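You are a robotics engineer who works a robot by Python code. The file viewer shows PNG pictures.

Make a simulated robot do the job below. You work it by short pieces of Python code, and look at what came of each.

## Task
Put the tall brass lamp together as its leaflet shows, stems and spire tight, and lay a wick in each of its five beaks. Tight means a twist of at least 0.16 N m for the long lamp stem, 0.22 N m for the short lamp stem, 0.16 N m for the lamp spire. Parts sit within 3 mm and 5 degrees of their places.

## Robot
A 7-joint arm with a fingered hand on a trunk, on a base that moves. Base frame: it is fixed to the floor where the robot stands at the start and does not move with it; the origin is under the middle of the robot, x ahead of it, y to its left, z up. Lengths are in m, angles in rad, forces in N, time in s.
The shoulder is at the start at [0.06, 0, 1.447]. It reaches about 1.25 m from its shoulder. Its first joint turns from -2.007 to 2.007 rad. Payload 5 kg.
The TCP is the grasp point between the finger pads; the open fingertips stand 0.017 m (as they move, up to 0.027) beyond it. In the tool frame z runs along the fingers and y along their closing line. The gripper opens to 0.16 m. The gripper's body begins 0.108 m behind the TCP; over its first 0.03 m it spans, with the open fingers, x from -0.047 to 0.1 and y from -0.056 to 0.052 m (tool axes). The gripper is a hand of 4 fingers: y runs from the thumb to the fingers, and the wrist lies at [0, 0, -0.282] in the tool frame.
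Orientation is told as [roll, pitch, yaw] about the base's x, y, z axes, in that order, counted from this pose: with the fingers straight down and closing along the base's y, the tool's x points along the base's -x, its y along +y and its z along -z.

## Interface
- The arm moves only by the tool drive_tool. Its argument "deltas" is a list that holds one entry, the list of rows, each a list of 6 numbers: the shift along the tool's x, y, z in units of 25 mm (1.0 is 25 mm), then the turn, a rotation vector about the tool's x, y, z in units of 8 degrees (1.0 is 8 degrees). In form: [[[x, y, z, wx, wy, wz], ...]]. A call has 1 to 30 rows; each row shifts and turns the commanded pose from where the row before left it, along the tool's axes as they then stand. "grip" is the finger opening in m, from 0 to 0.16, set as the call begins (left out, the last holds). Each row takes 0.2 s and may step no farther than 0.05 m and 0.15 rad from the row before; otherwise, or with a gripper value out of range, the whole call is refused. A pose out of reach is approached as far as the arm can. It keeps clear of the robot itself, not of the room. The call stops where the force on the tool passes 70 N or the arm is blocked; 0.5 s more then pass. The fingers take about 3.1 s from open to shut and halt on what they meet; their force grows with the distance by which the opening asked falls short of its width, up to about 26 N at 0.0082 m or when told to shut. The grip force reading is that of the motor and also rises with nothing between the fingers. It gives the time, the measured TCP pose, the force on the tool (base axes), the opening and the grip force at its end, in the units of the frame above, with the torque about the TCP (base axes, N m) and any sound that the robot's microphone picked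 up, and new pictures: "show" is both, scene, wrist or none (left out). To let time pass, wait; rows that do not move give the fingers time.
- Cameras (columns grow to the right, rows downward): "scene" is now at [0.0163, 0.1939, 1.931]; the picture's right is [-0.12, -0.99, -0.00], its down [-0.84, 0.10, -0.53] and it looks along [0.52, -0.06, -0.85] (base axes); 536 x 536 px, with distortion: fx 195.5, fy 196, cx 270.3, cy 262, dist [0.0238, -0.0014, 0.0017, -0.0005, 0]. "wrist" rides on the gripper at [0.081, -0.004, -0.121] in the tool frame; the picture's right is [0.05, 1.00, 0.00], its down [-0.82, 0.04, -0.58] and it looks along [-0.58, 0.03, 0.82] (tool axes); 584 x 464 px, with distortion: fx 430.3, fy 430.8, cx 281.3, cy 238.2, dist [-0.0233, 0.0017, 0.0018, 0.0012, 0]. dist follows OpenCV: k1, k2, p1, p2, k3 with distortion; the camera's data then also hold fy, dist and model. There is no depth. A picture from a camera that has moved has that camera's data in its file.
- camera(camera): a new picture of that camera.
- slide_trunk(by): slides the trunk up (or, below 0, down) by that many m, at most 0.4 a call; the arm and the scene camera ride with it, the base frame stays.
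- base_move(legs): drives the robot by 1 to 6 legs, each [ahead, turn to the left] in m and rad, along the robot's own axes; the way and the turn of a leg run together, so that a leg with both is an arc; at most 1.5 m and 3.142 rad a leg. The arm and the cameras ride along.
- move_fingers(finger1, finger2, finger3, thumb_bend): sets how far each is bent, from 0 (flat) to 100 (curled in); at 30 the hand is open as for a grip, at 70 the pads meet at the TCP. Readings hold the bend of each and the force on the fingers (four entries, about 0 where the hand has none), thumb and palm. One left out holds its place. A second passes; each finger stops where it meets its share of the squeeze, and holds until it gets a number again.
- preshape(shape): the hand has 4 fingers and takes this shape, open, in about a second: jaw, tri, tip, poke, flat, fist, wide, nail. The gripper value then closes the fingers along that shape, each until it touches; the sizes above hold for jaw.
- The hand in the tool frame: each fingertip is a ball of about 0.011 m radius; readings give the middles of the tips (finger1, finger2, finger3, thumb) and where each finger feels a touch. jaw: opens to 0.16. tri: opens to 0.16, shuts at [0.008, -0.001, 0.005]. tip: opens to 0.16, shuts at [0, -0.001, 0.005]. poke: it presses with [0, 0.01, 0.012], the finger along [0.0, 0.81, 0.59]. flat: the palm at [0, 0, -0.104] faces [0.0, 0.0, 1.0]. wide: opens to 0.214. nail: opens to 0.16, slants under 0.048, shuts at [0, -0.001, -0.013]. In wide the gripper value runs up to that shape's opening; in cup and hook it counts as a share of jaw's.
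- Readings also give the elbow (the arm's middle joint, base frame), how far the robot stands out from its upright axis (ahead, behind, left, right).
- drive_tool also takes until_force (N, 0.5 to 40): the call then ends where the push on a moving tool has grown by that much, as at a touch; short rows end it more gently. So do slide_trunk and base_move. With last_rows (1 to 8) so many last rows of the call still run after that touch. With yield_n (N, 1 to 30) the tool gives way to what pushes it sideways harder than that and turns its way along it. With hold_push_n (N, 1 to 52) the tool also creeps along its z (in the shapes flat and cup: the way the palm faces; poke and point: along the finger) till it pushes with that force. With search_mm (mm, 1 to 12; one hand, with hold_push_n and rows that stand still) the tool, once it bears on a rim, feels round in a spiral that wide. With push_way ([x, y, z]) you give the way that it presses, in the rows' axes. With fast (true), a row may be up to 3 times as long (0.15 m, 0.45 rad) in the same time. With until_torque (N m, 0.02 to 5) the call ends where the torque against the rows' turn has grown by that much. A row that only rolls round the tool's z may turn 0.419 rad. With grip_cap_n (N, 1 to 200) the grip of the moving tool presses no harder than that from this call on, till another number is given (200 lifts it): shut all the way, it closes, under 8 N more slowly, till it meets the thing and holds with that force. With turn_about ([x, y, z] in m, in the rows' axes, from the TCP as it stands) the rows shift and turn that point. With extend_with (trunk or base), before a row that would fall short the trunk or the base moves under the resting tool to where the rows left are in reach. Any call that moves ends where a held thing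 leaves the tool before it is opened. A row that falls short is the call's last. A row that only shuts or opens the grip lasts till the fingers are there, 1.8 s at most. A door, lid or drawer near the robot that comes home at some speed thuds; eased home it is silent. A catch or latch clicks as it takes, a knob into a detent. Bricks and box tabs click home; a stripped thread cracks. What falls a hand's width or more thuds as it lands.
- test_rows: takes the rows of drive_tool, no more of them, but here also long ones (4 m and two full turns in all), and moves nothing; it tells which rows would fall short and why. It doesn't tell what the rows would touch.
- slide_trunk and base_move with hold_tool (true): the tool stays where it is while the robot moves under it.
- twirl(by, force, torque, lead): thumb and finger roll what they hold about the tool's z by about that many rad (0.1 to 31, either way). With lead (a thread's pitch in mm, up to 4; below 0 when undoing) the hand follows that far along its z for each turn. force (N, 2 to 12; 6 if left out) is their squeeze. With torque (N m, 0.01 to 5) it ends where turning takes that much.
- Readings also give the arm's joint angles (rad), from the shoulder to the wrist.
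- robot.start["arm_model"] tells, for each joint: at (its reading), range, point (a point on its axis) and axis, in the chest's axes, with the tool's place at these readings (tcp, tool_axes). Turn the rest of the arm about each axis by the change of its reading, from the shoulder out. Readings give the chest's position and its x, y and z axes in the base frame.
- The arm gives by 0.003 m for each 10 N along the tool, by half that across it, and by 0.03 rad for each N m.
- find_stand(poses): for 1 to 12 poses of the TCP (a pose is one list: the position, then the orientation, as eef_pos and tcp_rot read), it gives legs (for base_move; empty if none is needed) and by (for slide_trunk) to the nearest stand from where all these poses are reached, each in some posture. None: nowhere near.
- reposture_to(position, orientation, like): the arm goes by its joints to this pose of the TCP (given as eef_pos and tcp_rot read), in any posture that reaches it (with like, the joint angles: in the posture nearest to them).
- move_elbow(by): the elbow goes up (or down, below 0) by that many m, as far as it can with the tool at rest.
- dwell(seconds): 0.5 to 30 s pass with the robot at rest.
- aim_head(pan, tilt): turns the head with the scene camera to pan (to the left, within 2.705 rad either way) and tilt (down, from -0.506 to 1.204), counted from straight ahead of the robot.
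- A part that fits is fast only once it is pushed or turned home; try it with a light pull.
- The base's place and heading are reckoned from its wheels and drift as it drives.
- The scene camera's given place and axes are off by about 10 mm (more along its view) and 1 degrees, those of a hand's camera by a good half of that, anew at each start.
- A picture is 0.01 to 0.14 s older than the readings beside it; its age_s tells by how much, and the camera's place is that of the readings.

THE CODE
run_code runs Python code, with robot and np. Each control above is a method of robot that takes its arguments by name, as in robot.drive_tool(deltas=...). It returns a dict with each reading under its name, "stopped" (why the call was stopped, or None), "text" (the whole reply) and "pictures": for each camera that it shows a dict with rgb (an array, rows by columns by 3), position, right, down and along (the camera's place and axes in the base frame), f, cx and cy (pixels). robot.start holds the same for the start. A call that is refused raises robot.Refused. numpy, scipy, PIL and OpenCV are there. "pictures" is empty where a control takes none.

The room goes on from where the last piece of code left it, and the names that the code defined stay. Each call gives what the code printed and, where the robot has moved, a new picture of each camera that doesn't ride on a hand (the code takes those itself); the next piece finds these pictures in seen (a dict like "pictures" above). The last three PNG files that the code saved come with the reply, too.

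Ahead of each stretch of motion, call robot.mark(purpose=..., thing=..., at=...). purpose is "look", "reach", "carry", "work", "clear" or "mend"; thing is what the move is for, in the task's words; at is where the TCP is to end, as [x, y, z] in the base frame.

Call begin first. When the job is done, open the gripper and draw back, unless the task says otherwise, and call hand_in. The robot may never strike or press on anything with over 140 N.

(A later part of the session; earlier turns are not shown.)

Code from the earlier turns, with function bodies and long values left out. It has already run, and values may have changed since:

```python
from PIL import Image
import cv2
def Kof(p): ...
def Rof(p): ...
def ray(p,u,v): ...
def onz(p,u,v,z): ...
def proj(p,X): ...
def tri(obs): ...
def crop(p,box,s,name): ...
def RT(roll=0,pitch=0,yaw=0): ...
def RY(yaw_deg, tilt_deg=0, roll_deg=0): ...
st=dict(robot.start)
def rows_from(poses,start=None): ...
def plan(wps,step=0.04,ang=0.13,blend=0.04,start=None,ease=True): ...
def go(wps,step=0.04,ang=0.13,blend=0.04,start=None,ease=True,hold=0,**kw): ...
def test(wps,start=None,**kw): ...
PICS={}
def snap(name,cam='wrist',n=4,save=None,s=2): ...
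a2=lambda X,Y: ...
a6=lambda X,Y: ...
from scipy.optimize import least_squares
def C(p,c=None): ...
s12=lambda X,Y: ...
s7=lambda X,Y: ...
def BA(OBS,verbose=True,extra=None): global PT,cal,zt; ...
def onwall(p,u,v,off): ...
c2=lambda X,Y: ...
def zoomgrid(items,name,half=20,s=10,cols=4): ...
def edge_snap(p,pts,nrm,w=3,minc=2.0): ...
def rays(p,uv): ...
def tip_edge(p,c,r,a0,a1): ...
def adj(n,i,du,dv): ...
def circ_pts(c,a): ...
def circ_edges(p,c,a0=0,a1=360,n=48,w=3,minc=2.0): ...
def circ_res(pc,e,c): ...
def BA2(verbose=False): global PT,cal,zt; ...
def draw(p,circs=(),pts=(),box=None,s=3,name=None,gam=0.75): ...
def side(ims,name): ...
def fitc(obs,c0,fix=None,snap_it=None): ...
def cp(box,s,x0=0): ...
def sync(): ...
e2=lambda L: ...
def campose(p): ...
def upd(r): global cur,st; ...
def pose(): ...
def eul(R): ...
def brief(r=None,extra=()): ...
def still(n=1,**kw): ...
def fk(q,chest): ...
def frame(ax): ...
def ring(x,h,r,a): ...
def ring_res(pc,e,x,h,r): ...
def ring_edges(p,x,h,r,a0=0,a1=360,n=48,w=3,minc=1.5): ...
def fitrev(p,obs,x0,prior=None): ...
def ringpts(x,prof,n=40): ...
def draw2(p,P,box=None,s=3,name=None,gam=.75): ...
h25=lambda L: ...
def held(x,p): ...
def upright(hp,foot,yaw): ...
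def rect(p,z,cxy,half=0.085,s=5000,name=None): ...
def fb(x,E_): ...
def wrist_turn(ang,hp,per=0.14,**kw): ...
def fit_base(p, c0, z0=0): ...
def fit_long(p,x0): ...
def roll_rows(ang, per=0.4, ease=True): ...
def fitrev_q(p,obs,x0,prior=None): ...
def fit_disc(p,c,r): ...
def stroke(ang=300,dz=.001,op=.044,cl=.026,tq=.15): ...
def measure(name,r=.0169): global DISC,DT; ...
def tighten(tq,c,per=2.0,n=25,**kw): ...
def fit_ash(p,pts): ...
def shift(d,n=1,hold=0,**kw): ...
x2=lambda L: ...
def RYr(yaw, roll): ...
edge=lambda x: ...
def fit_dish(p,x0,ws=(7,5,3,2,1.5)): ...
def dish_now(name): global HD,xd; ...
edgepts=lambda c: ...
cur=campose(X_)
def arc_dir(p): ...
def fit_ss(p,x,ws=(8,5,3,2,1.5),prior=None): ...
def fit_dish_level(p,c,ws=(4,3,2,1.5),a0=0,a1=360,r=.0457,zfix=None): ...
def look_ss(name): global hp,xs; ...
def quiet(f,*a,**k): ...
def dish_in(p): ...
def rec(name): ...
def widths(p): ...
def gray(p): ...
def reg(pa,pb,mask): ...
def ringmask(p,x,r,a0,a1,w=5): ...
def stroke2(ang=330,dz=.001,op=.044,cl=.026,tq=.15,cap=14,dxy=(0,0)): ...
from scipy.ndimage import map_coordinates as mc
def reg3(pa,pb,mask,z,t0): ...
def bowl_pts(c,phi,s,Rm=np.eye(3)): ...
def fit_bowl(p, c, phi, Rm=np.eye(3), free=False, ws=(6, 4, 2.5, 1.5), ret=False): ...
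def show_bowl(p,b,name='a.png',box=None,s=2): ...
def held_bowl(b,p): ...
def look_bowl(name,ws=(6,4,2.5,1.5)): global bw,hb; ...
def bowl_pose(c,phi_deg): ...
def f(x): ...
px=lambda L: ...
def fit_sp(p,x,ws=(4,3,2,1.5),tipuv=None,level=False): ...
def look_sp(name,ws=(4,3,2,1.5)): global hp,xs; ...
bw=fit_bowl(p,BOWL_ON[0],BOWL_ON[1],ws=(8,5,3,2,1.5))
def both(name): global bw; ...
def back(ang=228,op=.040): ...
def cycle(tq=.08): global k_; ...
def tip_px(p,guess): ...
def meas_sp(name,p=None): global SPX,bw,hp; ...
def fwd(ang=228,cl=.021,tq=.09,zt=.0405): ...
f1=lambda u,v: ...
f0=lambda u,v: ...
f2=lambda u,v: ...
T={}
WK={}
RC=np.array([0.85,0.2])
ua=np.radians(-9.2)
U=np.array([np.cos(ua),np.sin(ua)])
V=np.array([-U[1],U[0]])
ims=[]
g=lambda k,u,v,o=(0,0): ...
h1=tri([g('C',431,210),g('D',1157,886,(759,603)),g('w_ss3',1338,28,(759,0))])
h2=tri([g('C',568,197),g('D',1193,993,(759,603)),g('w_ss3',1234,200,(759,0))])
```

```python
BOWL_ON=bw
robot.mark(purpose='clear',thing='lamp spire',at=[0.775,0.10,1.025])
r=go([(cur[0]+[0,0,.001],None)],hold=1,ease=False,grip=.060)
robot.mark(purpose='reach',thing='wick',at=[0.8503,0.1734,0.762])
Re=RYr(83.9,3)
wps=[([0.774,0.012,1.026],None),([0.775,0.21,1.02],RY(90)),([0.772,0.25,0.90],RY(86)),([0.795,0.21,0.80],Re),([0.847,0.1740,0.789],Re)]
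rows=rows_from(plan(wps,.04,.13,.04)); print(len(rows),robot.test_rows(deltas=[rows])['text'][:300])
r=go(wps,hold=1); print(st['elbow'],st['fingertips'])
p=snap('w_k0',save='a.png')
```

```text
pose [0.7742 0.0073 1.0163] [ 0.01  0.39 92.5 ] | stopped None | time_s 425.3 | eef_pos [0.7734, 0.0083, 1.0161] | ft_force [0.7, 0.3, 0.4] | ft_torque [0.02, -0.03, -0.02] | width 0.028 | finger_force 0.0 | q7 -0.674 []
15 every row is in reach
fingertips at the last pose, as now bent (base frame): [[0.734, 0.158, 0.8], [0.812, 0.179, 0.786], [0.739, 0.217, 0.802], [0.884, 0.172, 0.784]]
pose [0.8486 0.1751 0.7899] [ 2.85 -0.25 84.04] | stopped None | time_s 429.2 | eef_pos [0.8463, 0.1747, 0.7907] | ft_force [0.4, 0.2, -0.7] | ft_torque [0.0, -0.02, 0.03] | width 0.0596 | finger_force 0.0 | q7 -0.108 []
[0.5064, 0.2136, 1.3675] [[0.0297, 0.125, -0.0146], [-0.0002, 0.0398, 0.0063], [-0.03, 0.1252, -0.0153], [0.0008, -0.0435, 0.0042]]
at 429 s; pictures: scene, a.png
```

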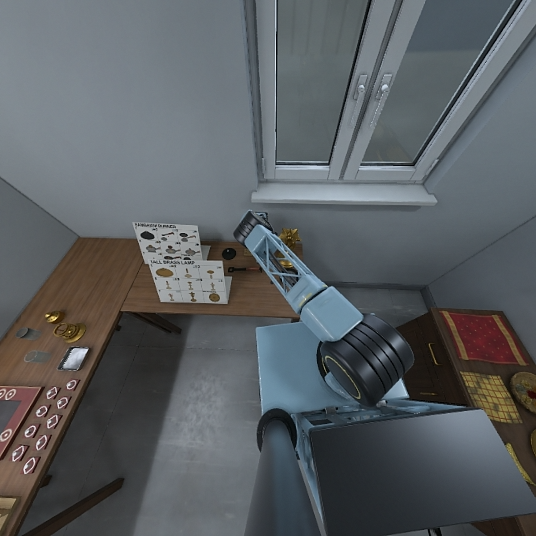

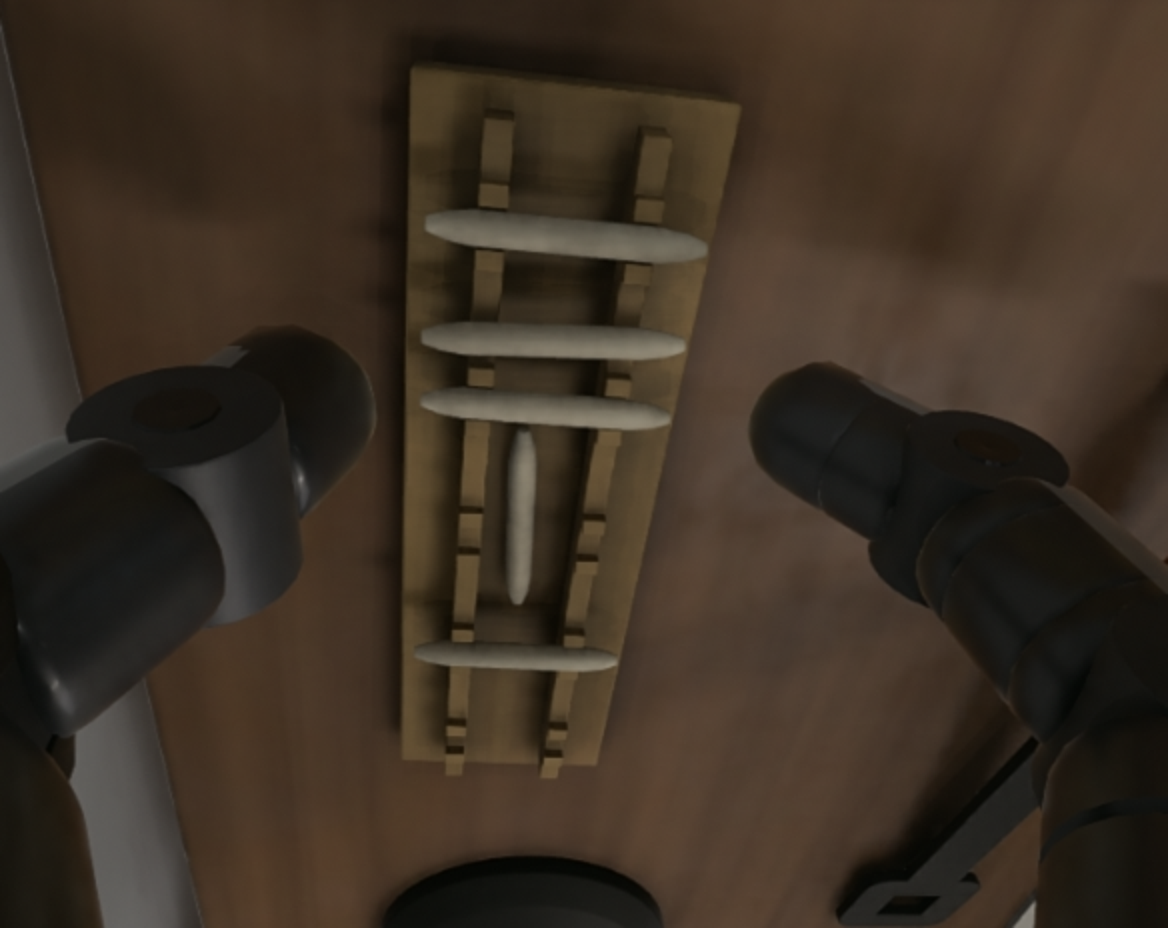

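```python
WL=.0238
def wr(s): 
    a=np.clip((np.abs(s)-.012)/(WL-.012),0,1); return .00335-.0022*a**2
def wick_sil(pc,c,d,ss):
    P=c+ss[:,None]*d; v=P-pc['position']; n=np.cross(d,v); n/=np.linalg.norm(n,axis=1)[:,None]
    return P,n
def wdir(az,el): return np.array([np.cos(az)*np.cos(el),np.sin(az)*np.cos(el),np.sin(el)])
def whiteness(p):
    a=p['rgb'].astype(np.float32); return cv2.GaussianBlur(a[...,2],(0,0),.7)
def fit_wick(p,c,az,el=0.,zs=.0005,els=.005,ws=(10,6,3,2),ss=None,ends=(1,1),verbose=True):
    pc=C(p); G=whiteness(p); x=np.r_[c,az,el].astype(float); x0=x.copy()
    ss=np.linspace(-.021,.021,29) if ss is None else ss
    def model(x):
        d=wdir(x[3],x[4]); P,n=wick_sil(pc,x[:3],d,ss); r=wr(ss)[:,None]
        E=[P+n*r,P-n*r]; N=[n,-n]
        for sg,use in zip((-1,1),ends):
            if use:
                for k in range(4): E.append((x[:3]+sg*(WL)*d)[None]); N.append((sg*d)[None])
        E=np.vstack(E); N=np.vstack(N); q=proj(pc,E); m=proj(pc,E+N*.0005)-q; return q,m/np.linalg.norm(m,axis=1)[:,None]
    for w in ws:
        q,n=model(x); s_=np.arange(-w,w+.01,.1); S=q[:,None,:]+s_[None,:,None]*n[:,None,:]
        Vv=mc(G,[S[...,1],S[...,0]],order=3,mode='nearest'); D=-np.gradient(Vv,axis=1)*10; k=D.argmax(1)
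        ok=(D.max(1)>3)&(k>0)&(k<len(s_)-1); e=q+s_[k][:,None]*n
        f=lambda x:np.r_[((model(x)[0]-e)*n).sum(1)[ok],(x[2]-x0[2])/zs*3,(x[4]-x0[4])/els*3]
        so=least_squares(f,x,loss='soft_l1',f_scale=.6,x_scale=[.001,.001,.001,.02,.02]); x=so.x
    tp,R=campose(p)
    if verbose: print('wick',x[:3].round(4),'az',np.degrees(x[3]).round(1),'el',np.degrees(x[4]).round(1),'n',ok.sum(),'res',np.median(np.abs(so.fun)).round(2),'tool',(R.T@(x[:3]-tp)).round(4),(R.T@wdir(x[3],x[4])).round(3),'rack uv',(((x[:2]-RC)@U*1000).round(1),((x[:2]-RC)@V*1000).round(1)))
    return x
def wick_pts(p,x):
    ss=np.linspace(-WL,WL,25); d=wdir(x[3],x[4]); P,n=wick_sil(C(p),x[:3],d,ss); r=wr(ss)[:,None]; return np.vstack([P+n*r,P-n*r])
p=PICS['w_k0']; WX={}
for k,(a,b) in {1:('1n','1f'),2:('2n','2f'),3:('3n','3f'),4:('4n','4f'),5:('5r','5l')}.items():
    d=WK[b]-WK[a]; WX[k]=fit_wick(p,(WK[a]+WK[b])/2,np.arctan2(d[1],d[0]),zs=.002)
pc=C(p)
pegs={k:onz(pc,u/2-.25,v/2-.25,.7554) for k,(u,v) in dict(F5a=(457,731),F5b=(455,760),N5a=(555,735),N5b=(551,763),F4a=(463,635),N4a=(574,639),F1a=(493,196),F1b=(489,263),N1a=(649,211),N1b=(637,275)).items()}
for k,X in pegs.items(): print(k,((X[:2]-RC)@U*1000).round(1),((X[:2]-RC)@V*1000).round(1))
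draw2(p,np.vstack([wick_pts(p,x) for x in WX.values()]),(180,80,390,400),3.5,'a.png',gam=.6)
```

```text
wick [0.8505 0.1593 0.7452] az -8.9 el -0.0 n 53 res 0.46 tool [ 0.0157 -0.0058  0.0444] [ 0.052 -0.997 -0.05 ] rack uv (np.float64(7.0), np.float64(-40.0))
wick [0.8505 0.1793 0.7485] az -6.0 el -0.0 n 62 res 0.59 tool [-0.0041 -0.0035  0.0413] [ 0.001 -0.999 -0.05 ] rack uv (np.float64(3.8), np.float64(-20.4))
wick [0.8554 0.193  0.7496] az -9.8 el -0.0 n 53 res 0.53 tool [-0.0183 -0.0069  0.0401] [ 0.067 -0.997 -0.05 ] rack uv (np.float64(6.5), np.float64(-6.1))
wick [0.8651 0.2564 0.7561] az -10.5 el 0.0 n 39 res 0.24 tool [-0.0824 -0.0096  0.0337] [ 0.08  -0.996 -0.05 ] rack uv (np.float64(5.8), np.float64(58.1))
wick [0.8581 0.215  0.7478] az 85.1 el 0.0 n 43 res 0.67 tool [-0.0404 -0.0074  0.042 ] [-1.     0.018  0.005] rack uv (np.float64(5.6), np.float64(16.1))
F5a 15.5 87.9
F5b 15.5 99.8
N5a -9.8 88.0
N5b -10.0 99.6
F4a 15.7 53.2
N4a -10.4 52.7
F1a 15.8 -49.3
F1b 15.7 -37.6
N1a -10.5 -49.4
N1b -10.3 -38.0
at 429 s; pictures: a.png
```

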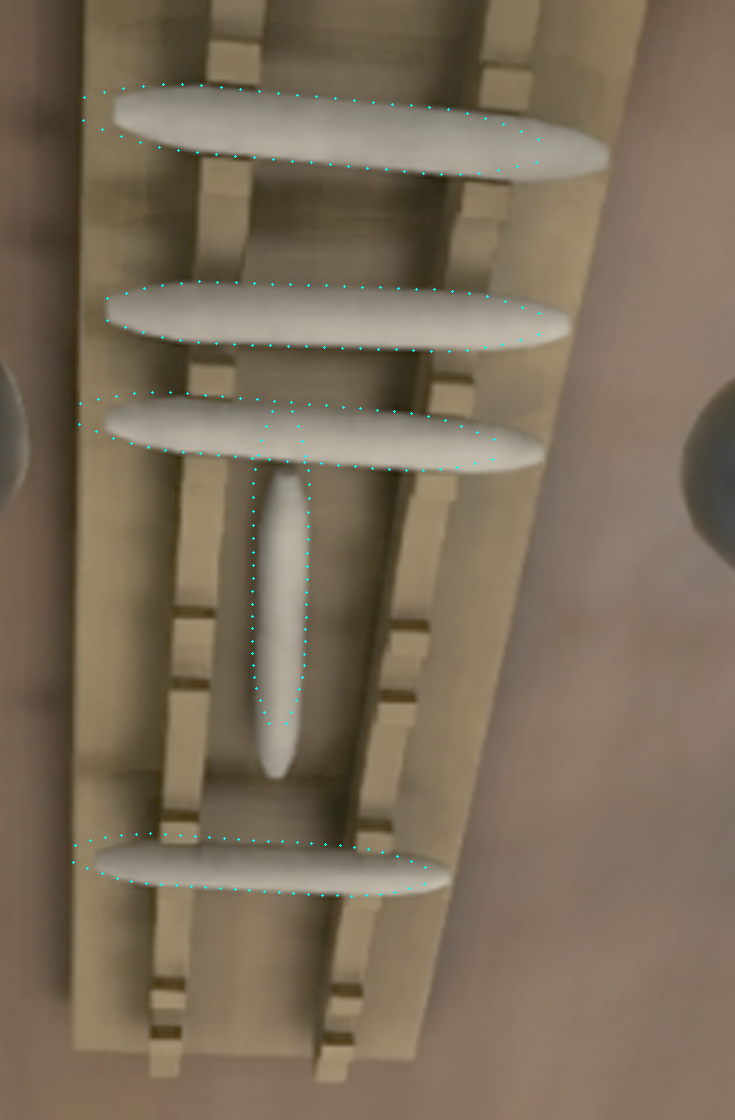

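```python
def wr(s): 
    a=np.clip((np.abs(s)-.012)/(WL-.012),0,1); return .0030-.0019*a**2
def white_mask(p,th=.72):
    a=cv2.GaussianBlur(p['rgb'].astype(np.float32),(0,0),.7); return ((a[...,2]/(a[...,0]+1)>th)&(a[...,0]>75)).astype(np.uint8)
def blob_ends(p,q,th=.72):
    n,L=cv2.connectedComponents(cv2.morphologyEx(white_mask(p,th),cv2.MORPH_OPEN,np.ones((3,3),np.uint8)),connectivity=4)
    ys,xs_=np.nonzero(L); j=np.argmin((xs_-q[0])**2+(ys-q[1])**2); m=L==L[ys[j],xs_[j]]
    P=np.argwhere(m)[:,::-1].astype(float); c=P.mean(0); a=np.linalg.svd(P-c,full_matrices=False)[2][0]; t=(P-c)@a
    return c+a*(t.min()-.5),c+a*(t.max()+.5),m.sum()
def find_wick(p,c,az,z=None,zs=.0005):
    pc=C(p); z=c[2] if z is None else z
    e0,e1,n=blob_ends(p,proj(pc,np.array(c)[None])[0]); A,B=onz(pc,*e0,z),onz(pc,*e1,z); d=B-A
    if d[:2]@[np.cos(az),np.sin(az)]<0: d=-d
    print('blob len',np.linalg.norm(d).round(4),end=' ')
    return fit_wick(p,(A+B)/2,np.arctan2(d[1],d[0]),zs=zs,ws=(3,2,2))
p=PICS['w_k0']
for k,(a,b) in {1:('1n','1f'),2:('2n','2f'),3:('3n','3f'),4:('4n','4f'),5:('5r','5l')}.items():
    d=WK[b]-WK[a]; WX[k]=find_wick(p,(WK[a]+WK[b])/2,np.arctan2(d[1],d[0]))
side([draw2(p,np.vstack([wick_pts(p,x) for x in WX.values()]),(180,80,390,400),3.,gam=.6),cv2.resize(np.repeat(white_mask(p)[80:400,180:390,None]*255,3,2),None,fx=3,fy=3)],'a.png')
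```

```text
blob len 0.0482 wick [0.8456 0.1562 0.7562] az -9.1 el -0.0 n 66 res 0.19 tool [ 0.0193 -0.0007  0.0336] [ 0.054 -0.997 -0.05 ] rack uv (np.float64(2.7), np.float64(-43.9))
blob len 0.0481 wick [0.8489 0.1756 0.7561] az -6.1 el -0.0 n 66 res 0.3 tool [-0.0004 -0.0019  0.0337] [ 0.003 -0.999 -0.05 ] rack uv (np.float64(2.8), np.float64(-24.2))
blob len 0.0482 wick [0.8511 0.1902 0.7559] az -9.2 el -0.0 n 64 res 0.6 tool [-0.0151 -0.0026  0.034 ] [ 0.057 -0.997 -0.05 ] rack uv (np.float64(2.6), np.float64(-9.5))
blob len 0.0473 wick [0.8618 0.2575 0.7562] az -9.1 el -0.0 n 58 res 0.58 tool [-0.0831 -0.0063  0.0338] [ 0.054 -0.997 -0.05 ] rack uv (np.float64(2.4), np.float64(58.6))
blob len 0.0481 wick [0.8586 0.2238 0.7481] az 84.0 el 0.0 n 66 res 0.44 tool [-0.0493 -0.007   0.0417] [-1.    -0.001  0.004] rack uv (np.float64(4.7), np.float64(24.9))
at 429 s; pictures: a.png
```

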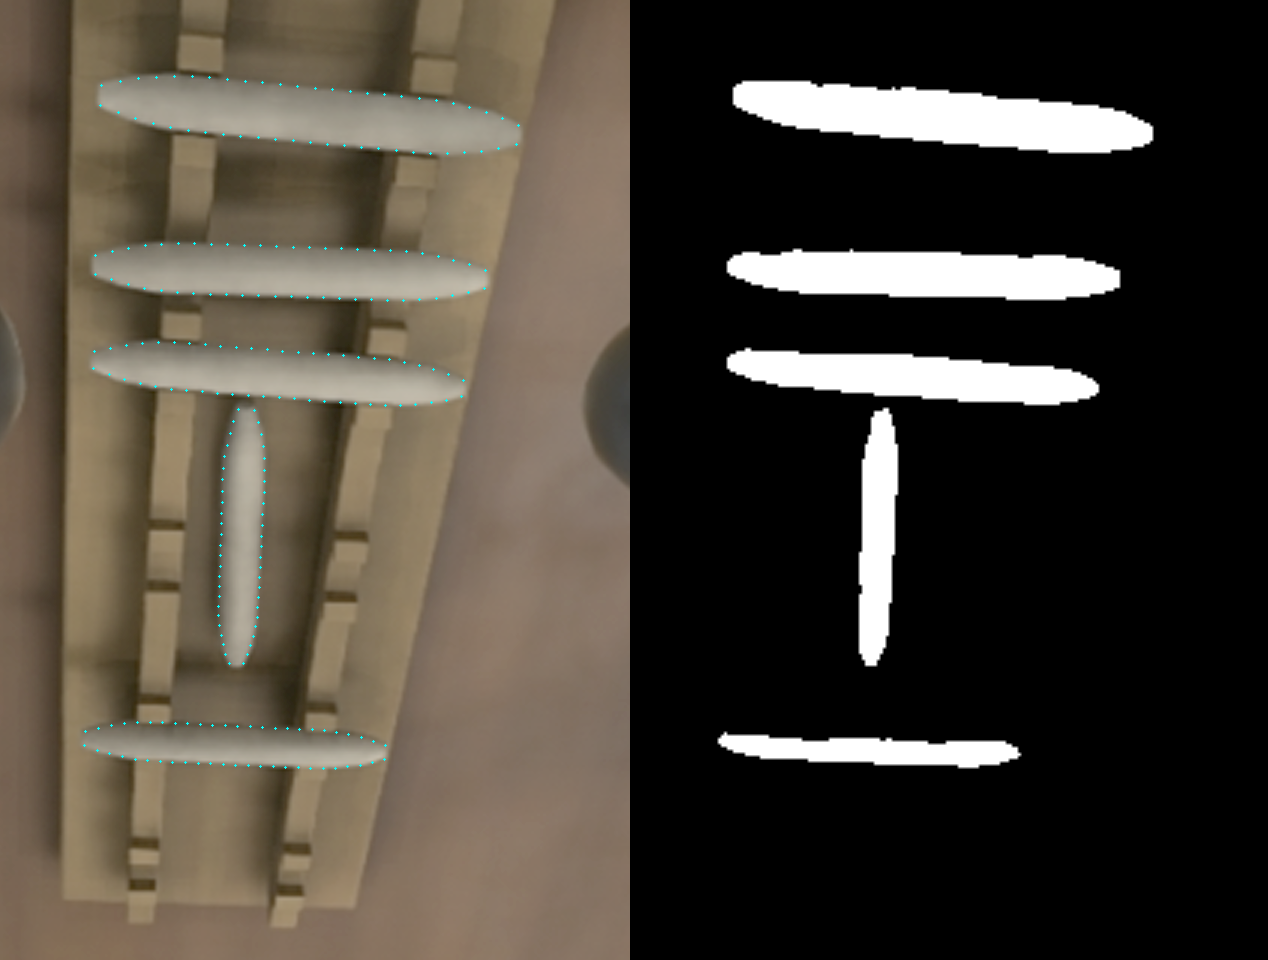

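```python
d=np.array([.0008,-.0009,.0275])
rows=[list(d*w/.025)+[0,0,0] for w in (.2,.25,.22,.15,.1,.08)]+[[0.]*6]
r=upd(robot.drive_tool(deltas=[rows],until_force=4,grip=.058,grip_cap_n=5)); brief(extra=('finger forces','fingertips'))
p=snap('w_k1'); WX[2]=find_wick(p,WX[2][:3],WX[2][3]); draw2(p,wick_pts(p,WX[2]),None,2,'a.png',gam=.6)
```

```text
pose [0.848  0.1737 0.7623] [ 2.88 -0.19 84.03] | stopped None | time_s 431.0 | eef_pos [0.846, 0.1754, 0.7611] | ft_force [0.0, -0.1, 0.6] | ft_torque [-0.01, -0.02, -0.01] | width 0.0583 | finger_force 0.1 | finger forces [0.1, 0.1, 0.0, 0.0, 0.1, 0.0] | fingertips [[0.0297, 0.125, -0.0146], [-0.0007, 0.0386, 0.0062], [-0.03, 0.1252, -0.0153], [0.0, -0.0415, 0.0045]] | q7 -0.075 []
blob len 0.049 wick [0.848  0.1751 0.7561] az -6.4 el 0.0 n 61 res 0.26 tool [-0.0014 -0.0001  0.0062] [ 0.007 -0.999 -0.05 ] rack uv (np.float64(2.0), np.float64(-24.9))
at 431 s; pictures: scene, a.png
```

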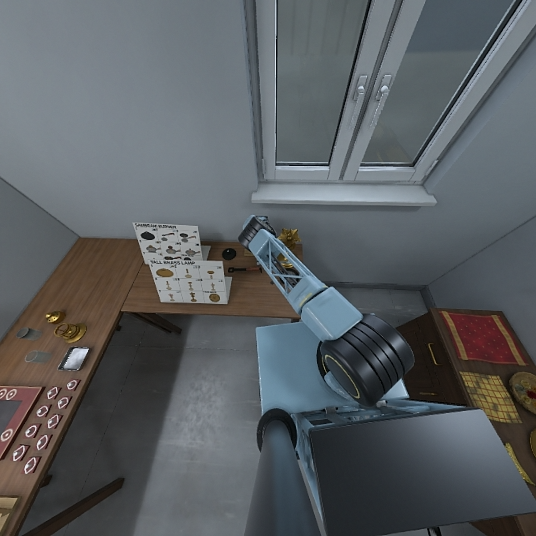

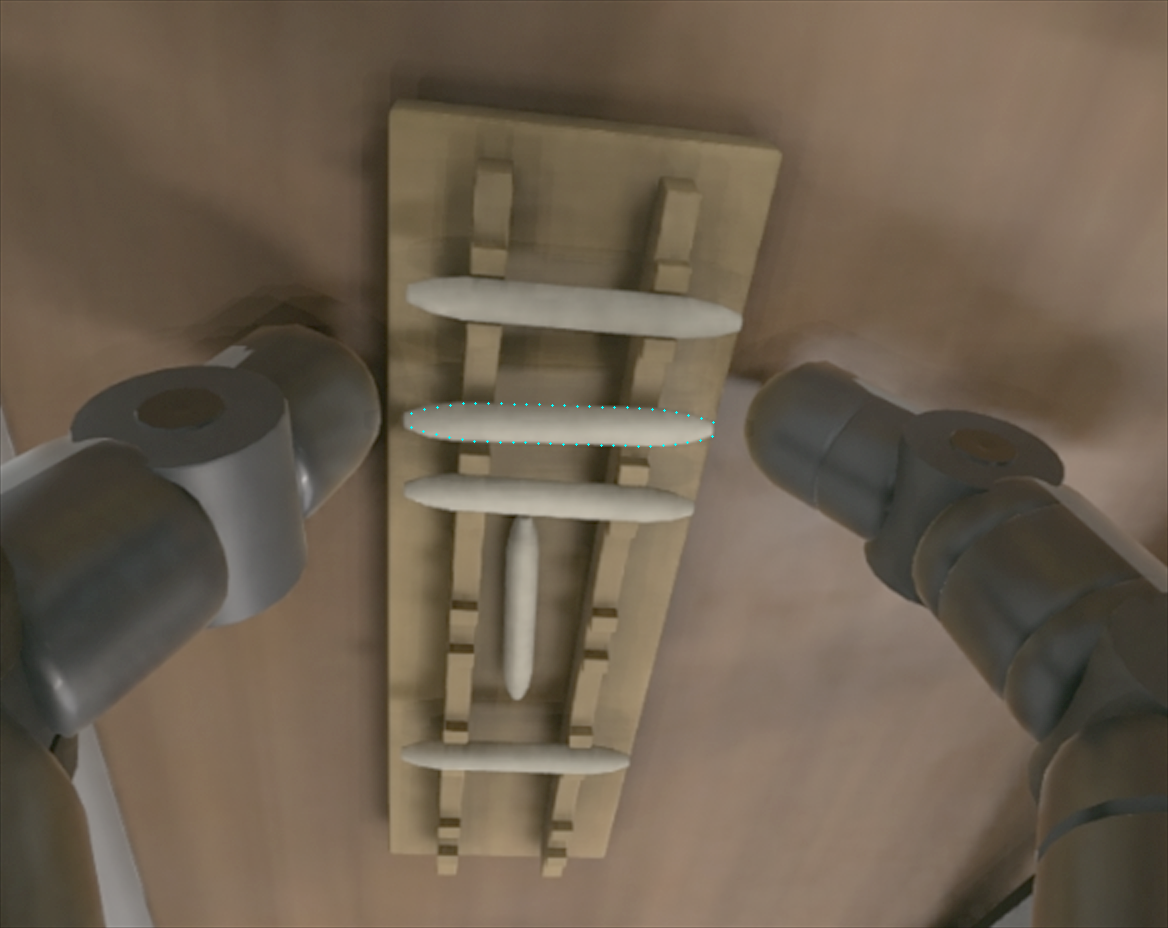

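```python
r=upd(robot.drive_tool(deltas=[[[-.0004/.025,0,0,0,0,0]]+[[0.]*6]*5],grip=.038,grip_cap_n=5)); brief(extra=('finger forces','fingertips','touch'))
p=snap('w_k2'); WX[2]=find_wick(p,WX[2][:3],WX[2][3]); draw2(p,wick_pts(p,WX[2]),None,2,'a.png',gam=.6)
```

```text
pose [0.8482 0.1737 0.7626] [ 2.86 -0.2  84.03] | stopped None | time_s 433.0 | eef_pos [0.846, 0.1754, 0.7615] | ft_force [0.1, 0.1, 1.6] | ft_torque [-0.01, 0.02, 0.04] | width 0.0443 | finger_force 5.6 | finger forces [0.0, 4.6, 0.0, 0.0, 4.6, 0.1] | fingertips [[0.0306, 0.1007, 0.0026], [0.0001, 0.0326, 0.0066], [-0.0303, 0.1063, -0.001], [0.0003, -0.0339, 0.004]] | touch [None, [0.0004, 0.0249, 0.0061], None, [0.0, -0.025, 0.0027]] | q7 -0.075 []
blob len 0.0458 wick [0.8473 0.1758 0.756 ] az -6.2 el 0.0 n 65 res 0.31 tool [-0.002   0.0007  0.0067] [ 0.005 -0.999 -0.05 ] rack uv (np.float64(1.2), np.float64(-24.3))
at 433 s; pictures: scene, a.png
```

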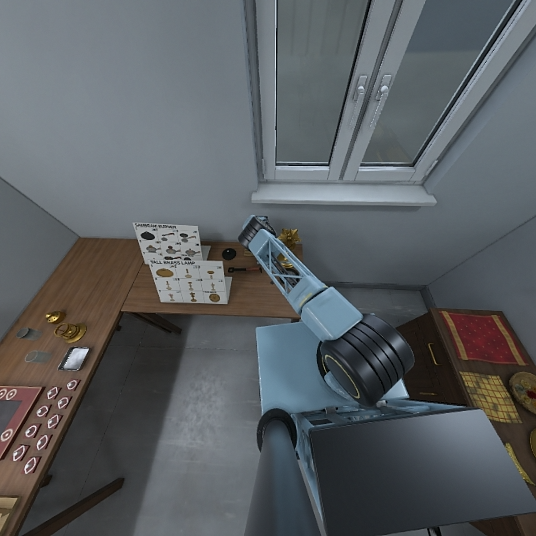

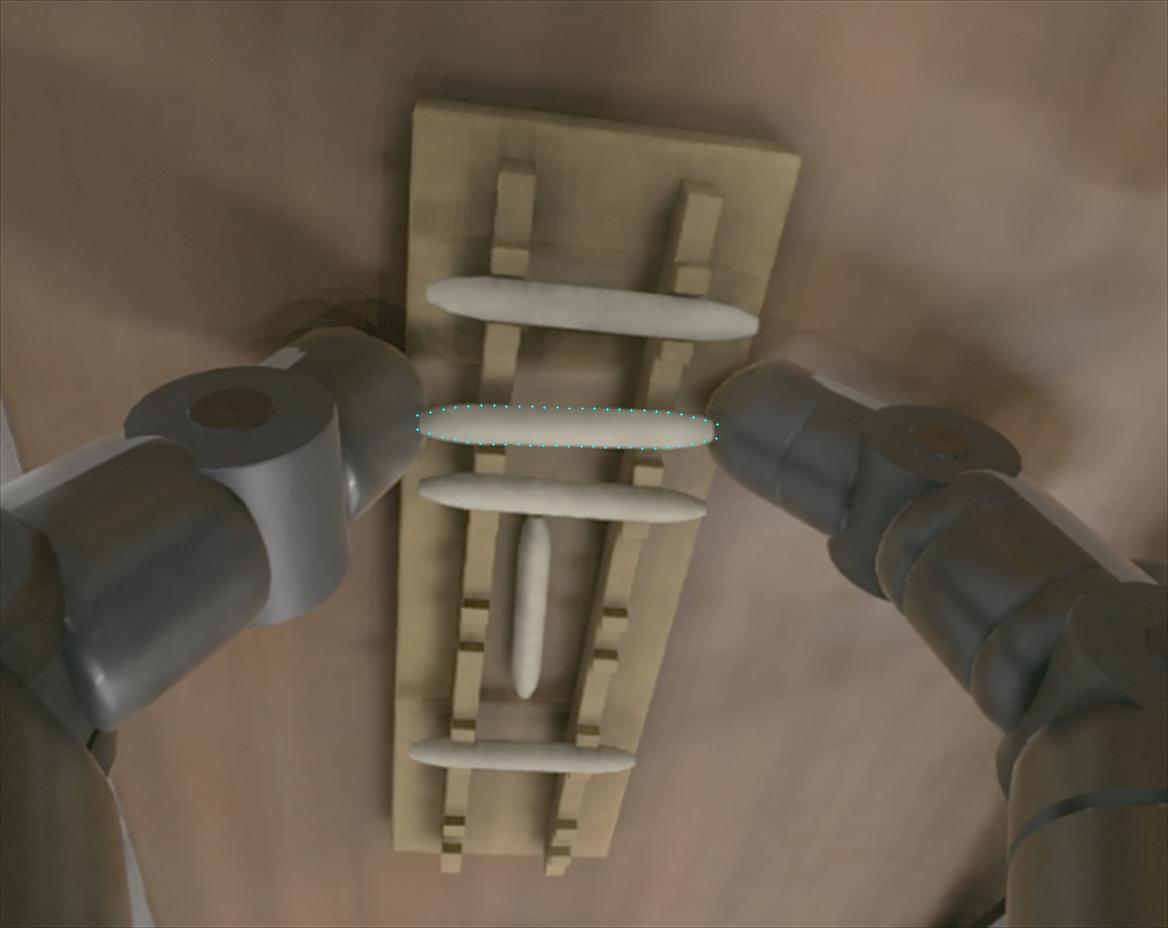

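```python
p=PICS['w_k2']
for k in (1,3,4,5): WX[k]=find_wick(p,WX[k][:3],WX[k][3])
vv=(WX[4][:2]-WX[1][:2]); print(np.linalg.norm(vv)); vv/=np.linalg.norm(vv); raz=np.degrees(np.arctan2(vv[1],vv[0])); print(raz)
slot5=WX[4][:2]+vv*.0342
tp,R=campose(p); hw=R.T@(WX[2][:3]-tp)
Rn=RYr(84.03+(raz-90-np.degrees(WX[2][3])),3); print(eul(Rn))
robot.mark(purpose='carry',thing='wick',at=[float(slot5[0]),float(slot5[1]),0.763])
tgt=np.r_[slot5,.7561+.008]-Rn@hw
r=go([(tp+[0,0,.016],None),(tgt+[0,0,.007],Rn),(tgt,Rn)],step=.022,blend=.008,hold=1); print(st['finger forces'])
p=snap('w_k3',save='a.png')
```

```text
blob len 0.0486 wick [0.8432 0.1559 0.7562] az -9.9 el 0.0 n 62 res 0.13 tool [0.0183 0.0028 0.0065] [ 0.069 -0.996 -0.05 ] rack uv (np.float64(0.4), np.float64(-44.6))
blob len 0.0483 wick [0.8485 0.19   0.7559] az -9.8 el -0.0 n 55 res 0.59 tool [-0.0162  0.001   0.0068] [ 0.066 -0.997 -0.05 ] rack uv (np.float64(0.1), np.float64(-10.1))
blob len 0.0482 wick [0.8602 0.2572 0.7563] az -9.9 el -0.0 n 57 res 0.65 tool [-0.0843 -0.0036  0.0065] [ 0.068 -0.996 -0.05 ] rack uv (np.float64(1.0), np.float64(58.2))
blob len 0.048 wick [0.8566 0.2238 0.7482] az 83.4 el 0.0 n 66 res 0.29 tool [-0.0506 -0.0039  0.0145] [-1.    -0.01   0.003] rack uv (np.float64(2.7), np.float64(24.5))
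0.10275837968396999
80.4584725212817
[ 3.      0.     80.7246]
pose [0.8673 0.2886 0.7722] [ 3.13  0.1  80.9 ] | stopped None | time_s 435.3 | eef_pos [0.8659, 0.2889, 0.7722] | ft_force [-0.4, 0.4, -0.2] | ft_torque [0.01, 0.01, 0.0] | width 0.0438 | finger_force 5.2 | q7 0.286 []
[0.0, 4.0, 0.0, 0.0, 3.9, 0.0]
at 435 s; pictures: scene, a.png
```

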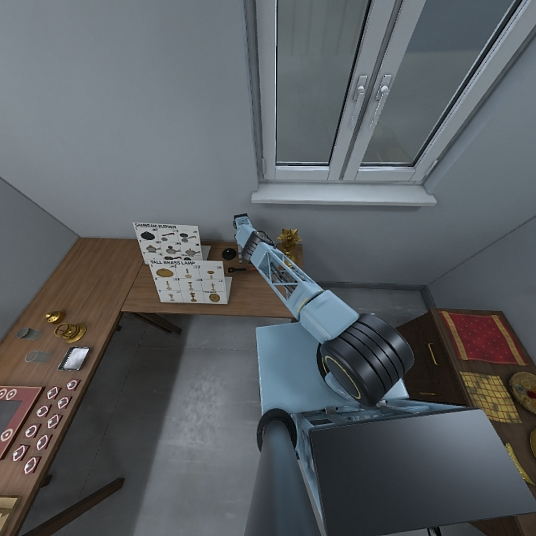

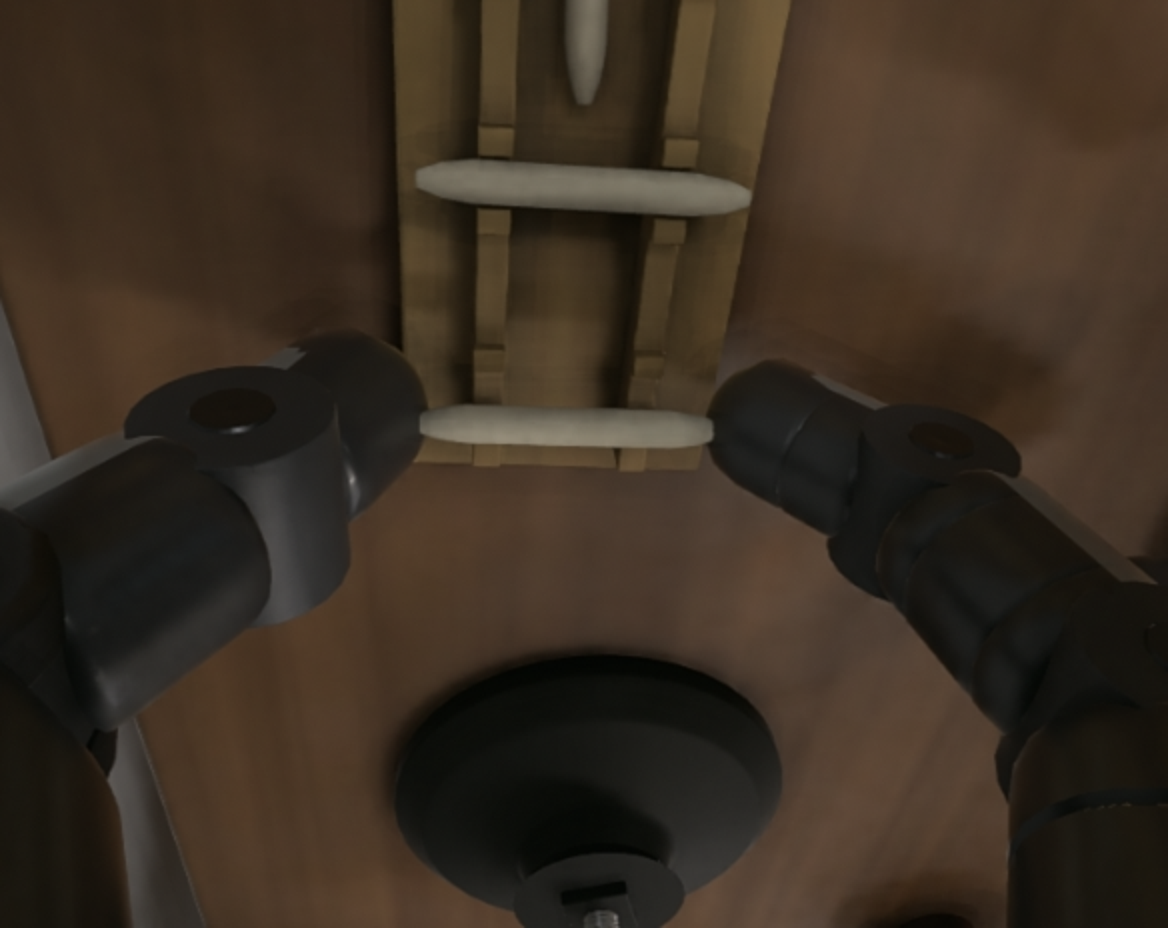

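```python
p=PICS['w_k3']; tp,R=campose(p); pc=C(p)
WX[4]=find_wick(p,WX[4][:3],WX[4][3])
h=find_wick(p,tp+R@hw,np.radians(-9.5))
pg={k:onz(pc,u/2-.25,v/2-.25,.7554) for k,(u,v) in dict(F5a=(488,360),N5a=(648,366),F4a=(496,141),F4b=(493,222),N4a=(681,153),N4b=(669,233)).items()}
for k,X in pg.items(): print(k,((X[:2]-RC)@U*1000).round(1),((X[:2]-RC)@V*1000).round(1))
draw2(p,np.vstack([wick_pts(p,h),wick_pts(p,WX[4])]+list(pg.values())),(180,50,400,250),5,'a.png',gam=.6)
```

```text
blob len 0.0486 wick [0.8608 0.2564 0.7563] az -10.0 el -0.0 n 62 res 0.17 tool [0.0328 0.0004 0.016 ] [ 0.015 -0.998 -0.055] rack uv (np.float64(1.7), np.float64(57.4))
blob len 0.0464 wick [0.8666 0.2907 0.7654] az -9.3 el 0.0 n 66 res 0.39 tool [-0.002   0.0007  0.0068] [ 0.004 -0.998 -0.055] rack uv (np.float64(1.8), np.float64(92.2))
F5a 14.8 86.1
N5a -11.5 86.3
F4a 14.1 51.7
F4b 14.4 63.3
N4a -12.3 52.0
N4b -12.1 63.8
at 435 s; pictures: a.png
```

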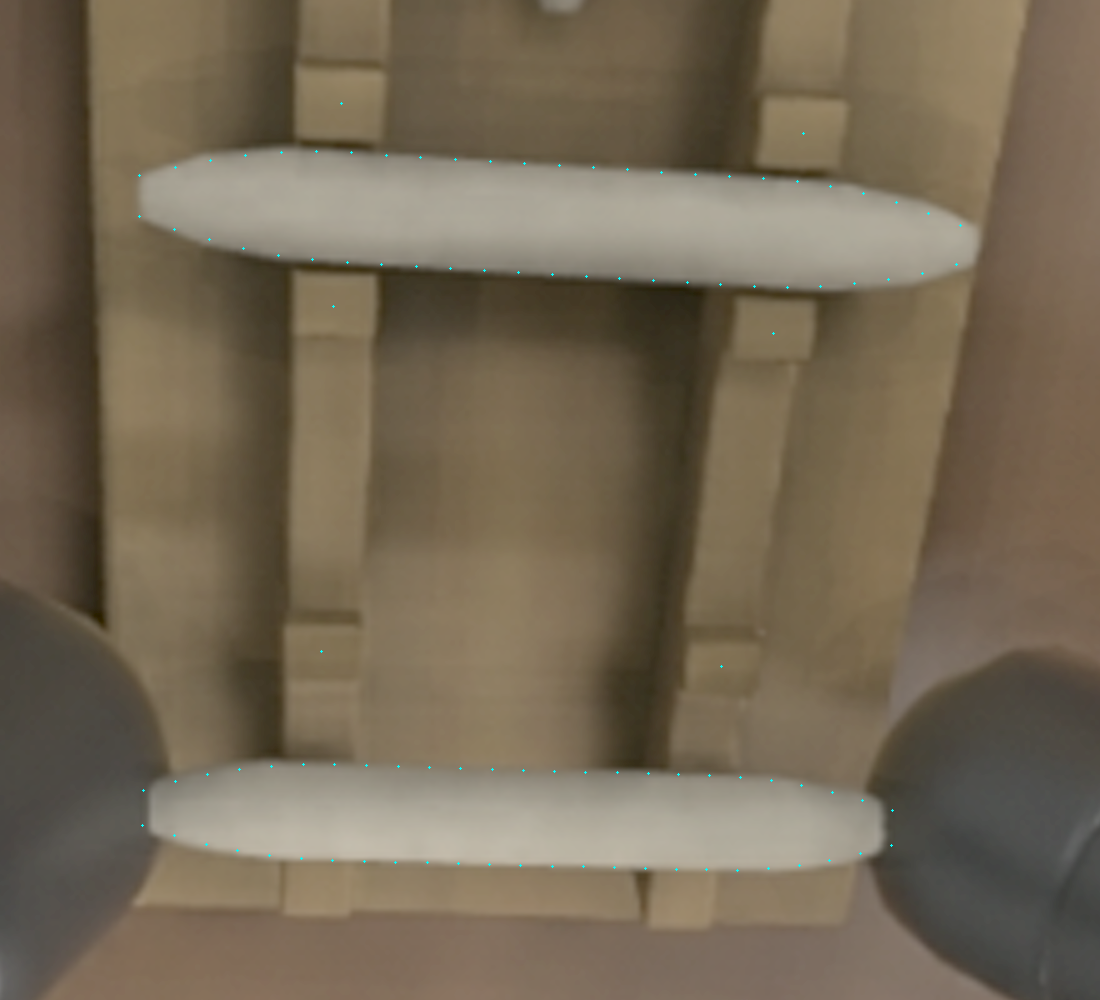

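```python
r=shift([0,-.0002,-.0085],n=4,until_force=3)
r=upd(robot.drive_tool(deltas=[[[0.]*6]*3],grip=.058)); brief()
p=snap('w_k4'); WX[2]=find_wick(p,np.r_[h[:2],.7561],np.radians(-9.5)); draw2(p,wick_pts(p,WX[2]),None,2,'b.png',gam=.6)
print(st['width'])
```

```text
pose [0.8649 0.2891 0.7641] [ 3.14  0.11 80.88] | stopped None | time_s 436.4 | eef_pos [0.8654, 0.2902, 0.7636] | ft_force [0.9, 0.1, 1.7] | ft_torque [0.0, -0.07, -0.03] | width 0.0438 | finger_force 5.2 | finger forces [0.1, 4.1, 0.0, 0.0, 5.7, 0.0] | mean force None | q7 0.3 []
pose [0.8666 0.2906 0.7622] [ 3.17 -0.   80.82] | stopped None | time_s 438.3 | eef_pos [0.8649, 0.2899, 0.7618] | ft_force [-0.4, 0.2, 0.0] | ft_torque [0.01, 0.03, -0.01] | width 0.0584 | finger_force 0.1 | q7 0.302 []
blob len 0.0486 wick [0.8658 0.2914 0.7562] az -9.9 el -0.0 n 66 res 0.5 tool [-0.0007  0.0007  0.0061] [ 0.013 -0.998 -0.055] rack uv (np.float64(0.9), np.float64(92.8))
0.0584
at 438 s; pictures: scene, b.png
```

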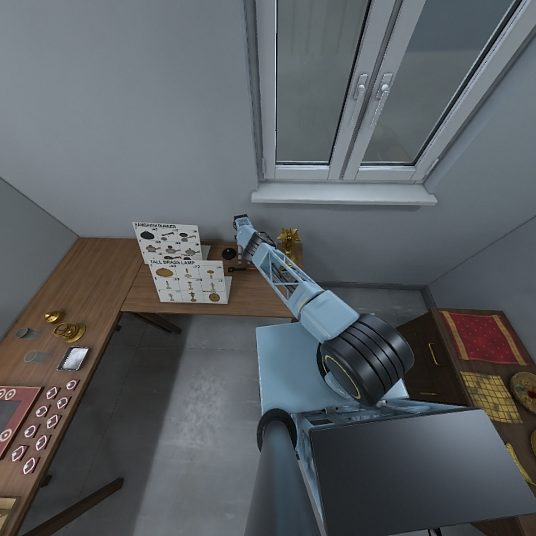

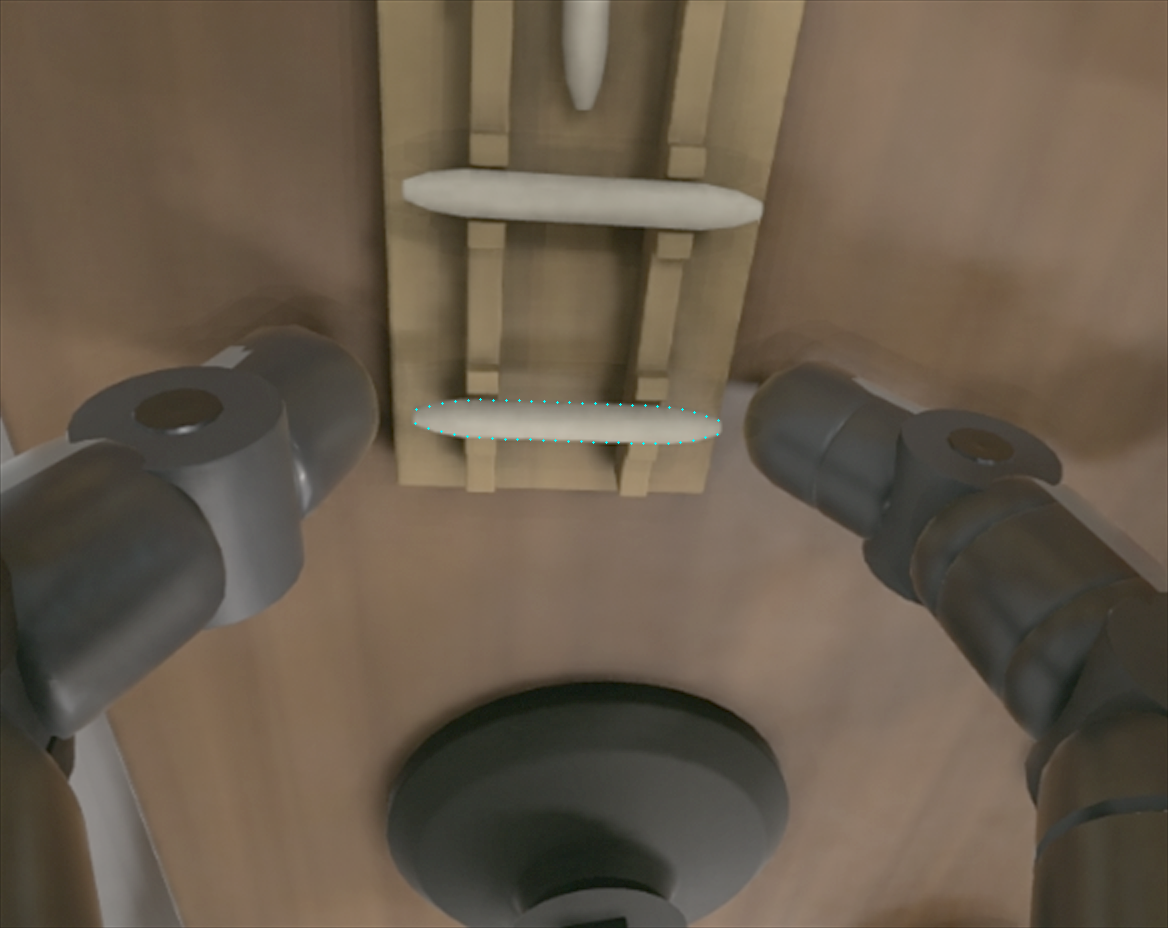

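```python
W1=WX[1][:3].copy()
robot.mark(purpose='reach',thing='wick',at=[float(W1[0]),float(W1[1]),0.764])
r=go([([0.864,0.290,0.788],None),([0.842,0.272,0.80],RY(42))],step=.025,ang=.14,blend=.012)
r=upd(robot.preshape(shape='jaw'))
r=go([([0.835,0.21,0.80],RY(5)),([W1[0]-.001,W1[1],0.787],RY(-9.9))],step=.012,ang=.08,blend=.02,hold=2,grip=.014,grip_cap_n=200); print(st['fingertips'])
p=snap('w_k5',save='a.png')
```

```text
pose [0.8405 0.271  0.8018] [-0.08 -0.08 41.72] | stopped None | time_s 440.3 | eef_pos [0.8412, 0.2718, 0.8011] | ft_force [0.5, 0.8, 0.0] | ft_torque [0.01, 0.02, 0.0] | width 0.0583 | finger_force 0.1 | q7 0.733 []
pose [0.8435 0.1577 0.7855] [ 0.07 -0.03 -9.77] | stopped None | time_s 445.1 | eef_pos [0.8437, 0.157, 0.785] | ft_force [-1.0, 0.1, -1.4] | ft_torque [0.01, 0.02, -0.03] | width 0.0143 | finger_force 0.0 | q7 1.4 []
[[0.0296, 0.0172, 0.0056], [0.0001, 0.0177, 0.0063], [-0.0303, 0.0179, 0.0051], [0.0, -0.0195, 0.0036]]
at 445 s; pictures: scene, a.png
```

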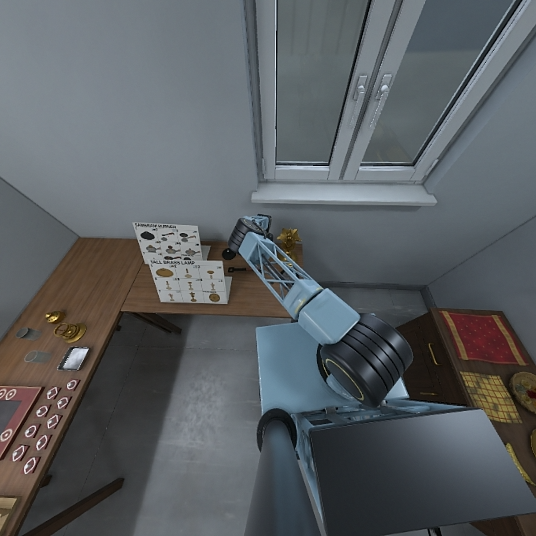

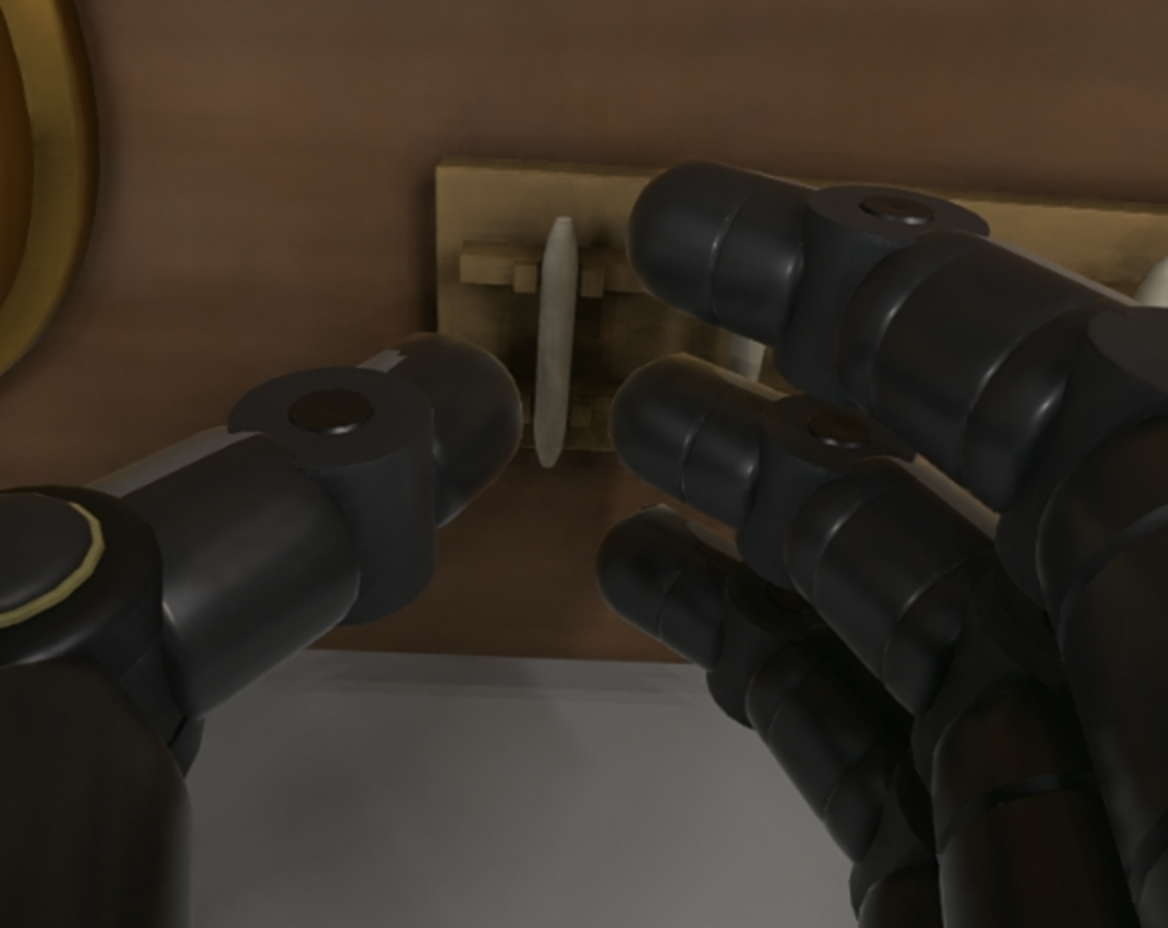

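```python
p=PICS['w_k5']; WX[1]=find_wick(p,WX[1][:3],WX[1][3])
def pick_pose(x,roll=4,dz=.0039,yoff=.0005):
    R=RYr(np.degrees(x[3]),roll); look=-R[:,0]; c=x[:3]-.0013*look
    # ball centres (tool z ~0.005) stand dz above the wick's axis
    return c+[0,0,dz]-R@np.array([0,yoff,.005]),R
tg=pick_pose(WX[1]); print(tg[0],cur[0])
w1=(tg[0]+[0,0,.007],tg[1]); w2=(tg[0]-[0,0,.003],tg[1])
rows=rows_from(plan([w1],step=.005,ang=.04,ease=False))+rows_from(plan([w2],step=.0015,ease=False,start=w1),w1)
r=upd(robot.drive_tool(deltas=[rows],until_force=2,grip=.011)); brief(extra=('finger forces','fingertips','touch'))
p=snap('w_k6'); WX[1]=find_wick(p,WX[1][:3],WX[1][3]); draw2(p,wick_pts(p,WX[1]),None,2,'a.png',gam=.6)
```

```text
blob len 0.0236 wick [0.8293 0.1583 0.7562] az -10.0 el 0.0 n 34 res 0.08 tool [ 0.0141 -0.0019  0.0292] [-1.    -0.004  0.001] rack uv (np.float64(-13.8), np.float64(-44.5))
[0.8279 0.1577 0.7651] [0.8435 0.1577 0.7855]
pose [0.8299 0.1575 0.7745] [  3.52   0.05 -10.01] | stopped stopped in row 6: the force on the tool changed by as much as was asked; the commanded pose now lies on the row's line, as far along as the tool got | time_s 446.8 | eef_pos [0.8308, 0.1578, 0.7748] | ft_force [-0.1, -0.6, 0.9] | ft_torque [0.03, -0.02, 0.0] | width 0.0103 | finger_force 0.1 | finger forces [0.0, 0.1, 0.7, 0.0, 0.1, 0.0] | fingertips [[0.0298, 0.0156, 0.0068], [-0.0001, 0.016, 0.0065], [-0.0303, 0.0163, 0.0069], [-0.0008, -0.0177, 0.0038]] | touch [None, None, [-0.0258, 0.0145, 0.0185], None] | q7 1.299 []
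blob len 0.0134 wick [0.8413 0.1557 0.7562] az -9.9 el -0.0 n 33 res 0.12 tool [-0.0116 -0.0009  0.0182] [-1.     0.001 -0.001] rack uv (np.float64(-1.6), np.float64(-45.1))
at 447 s; pictures: scene, a.png
```

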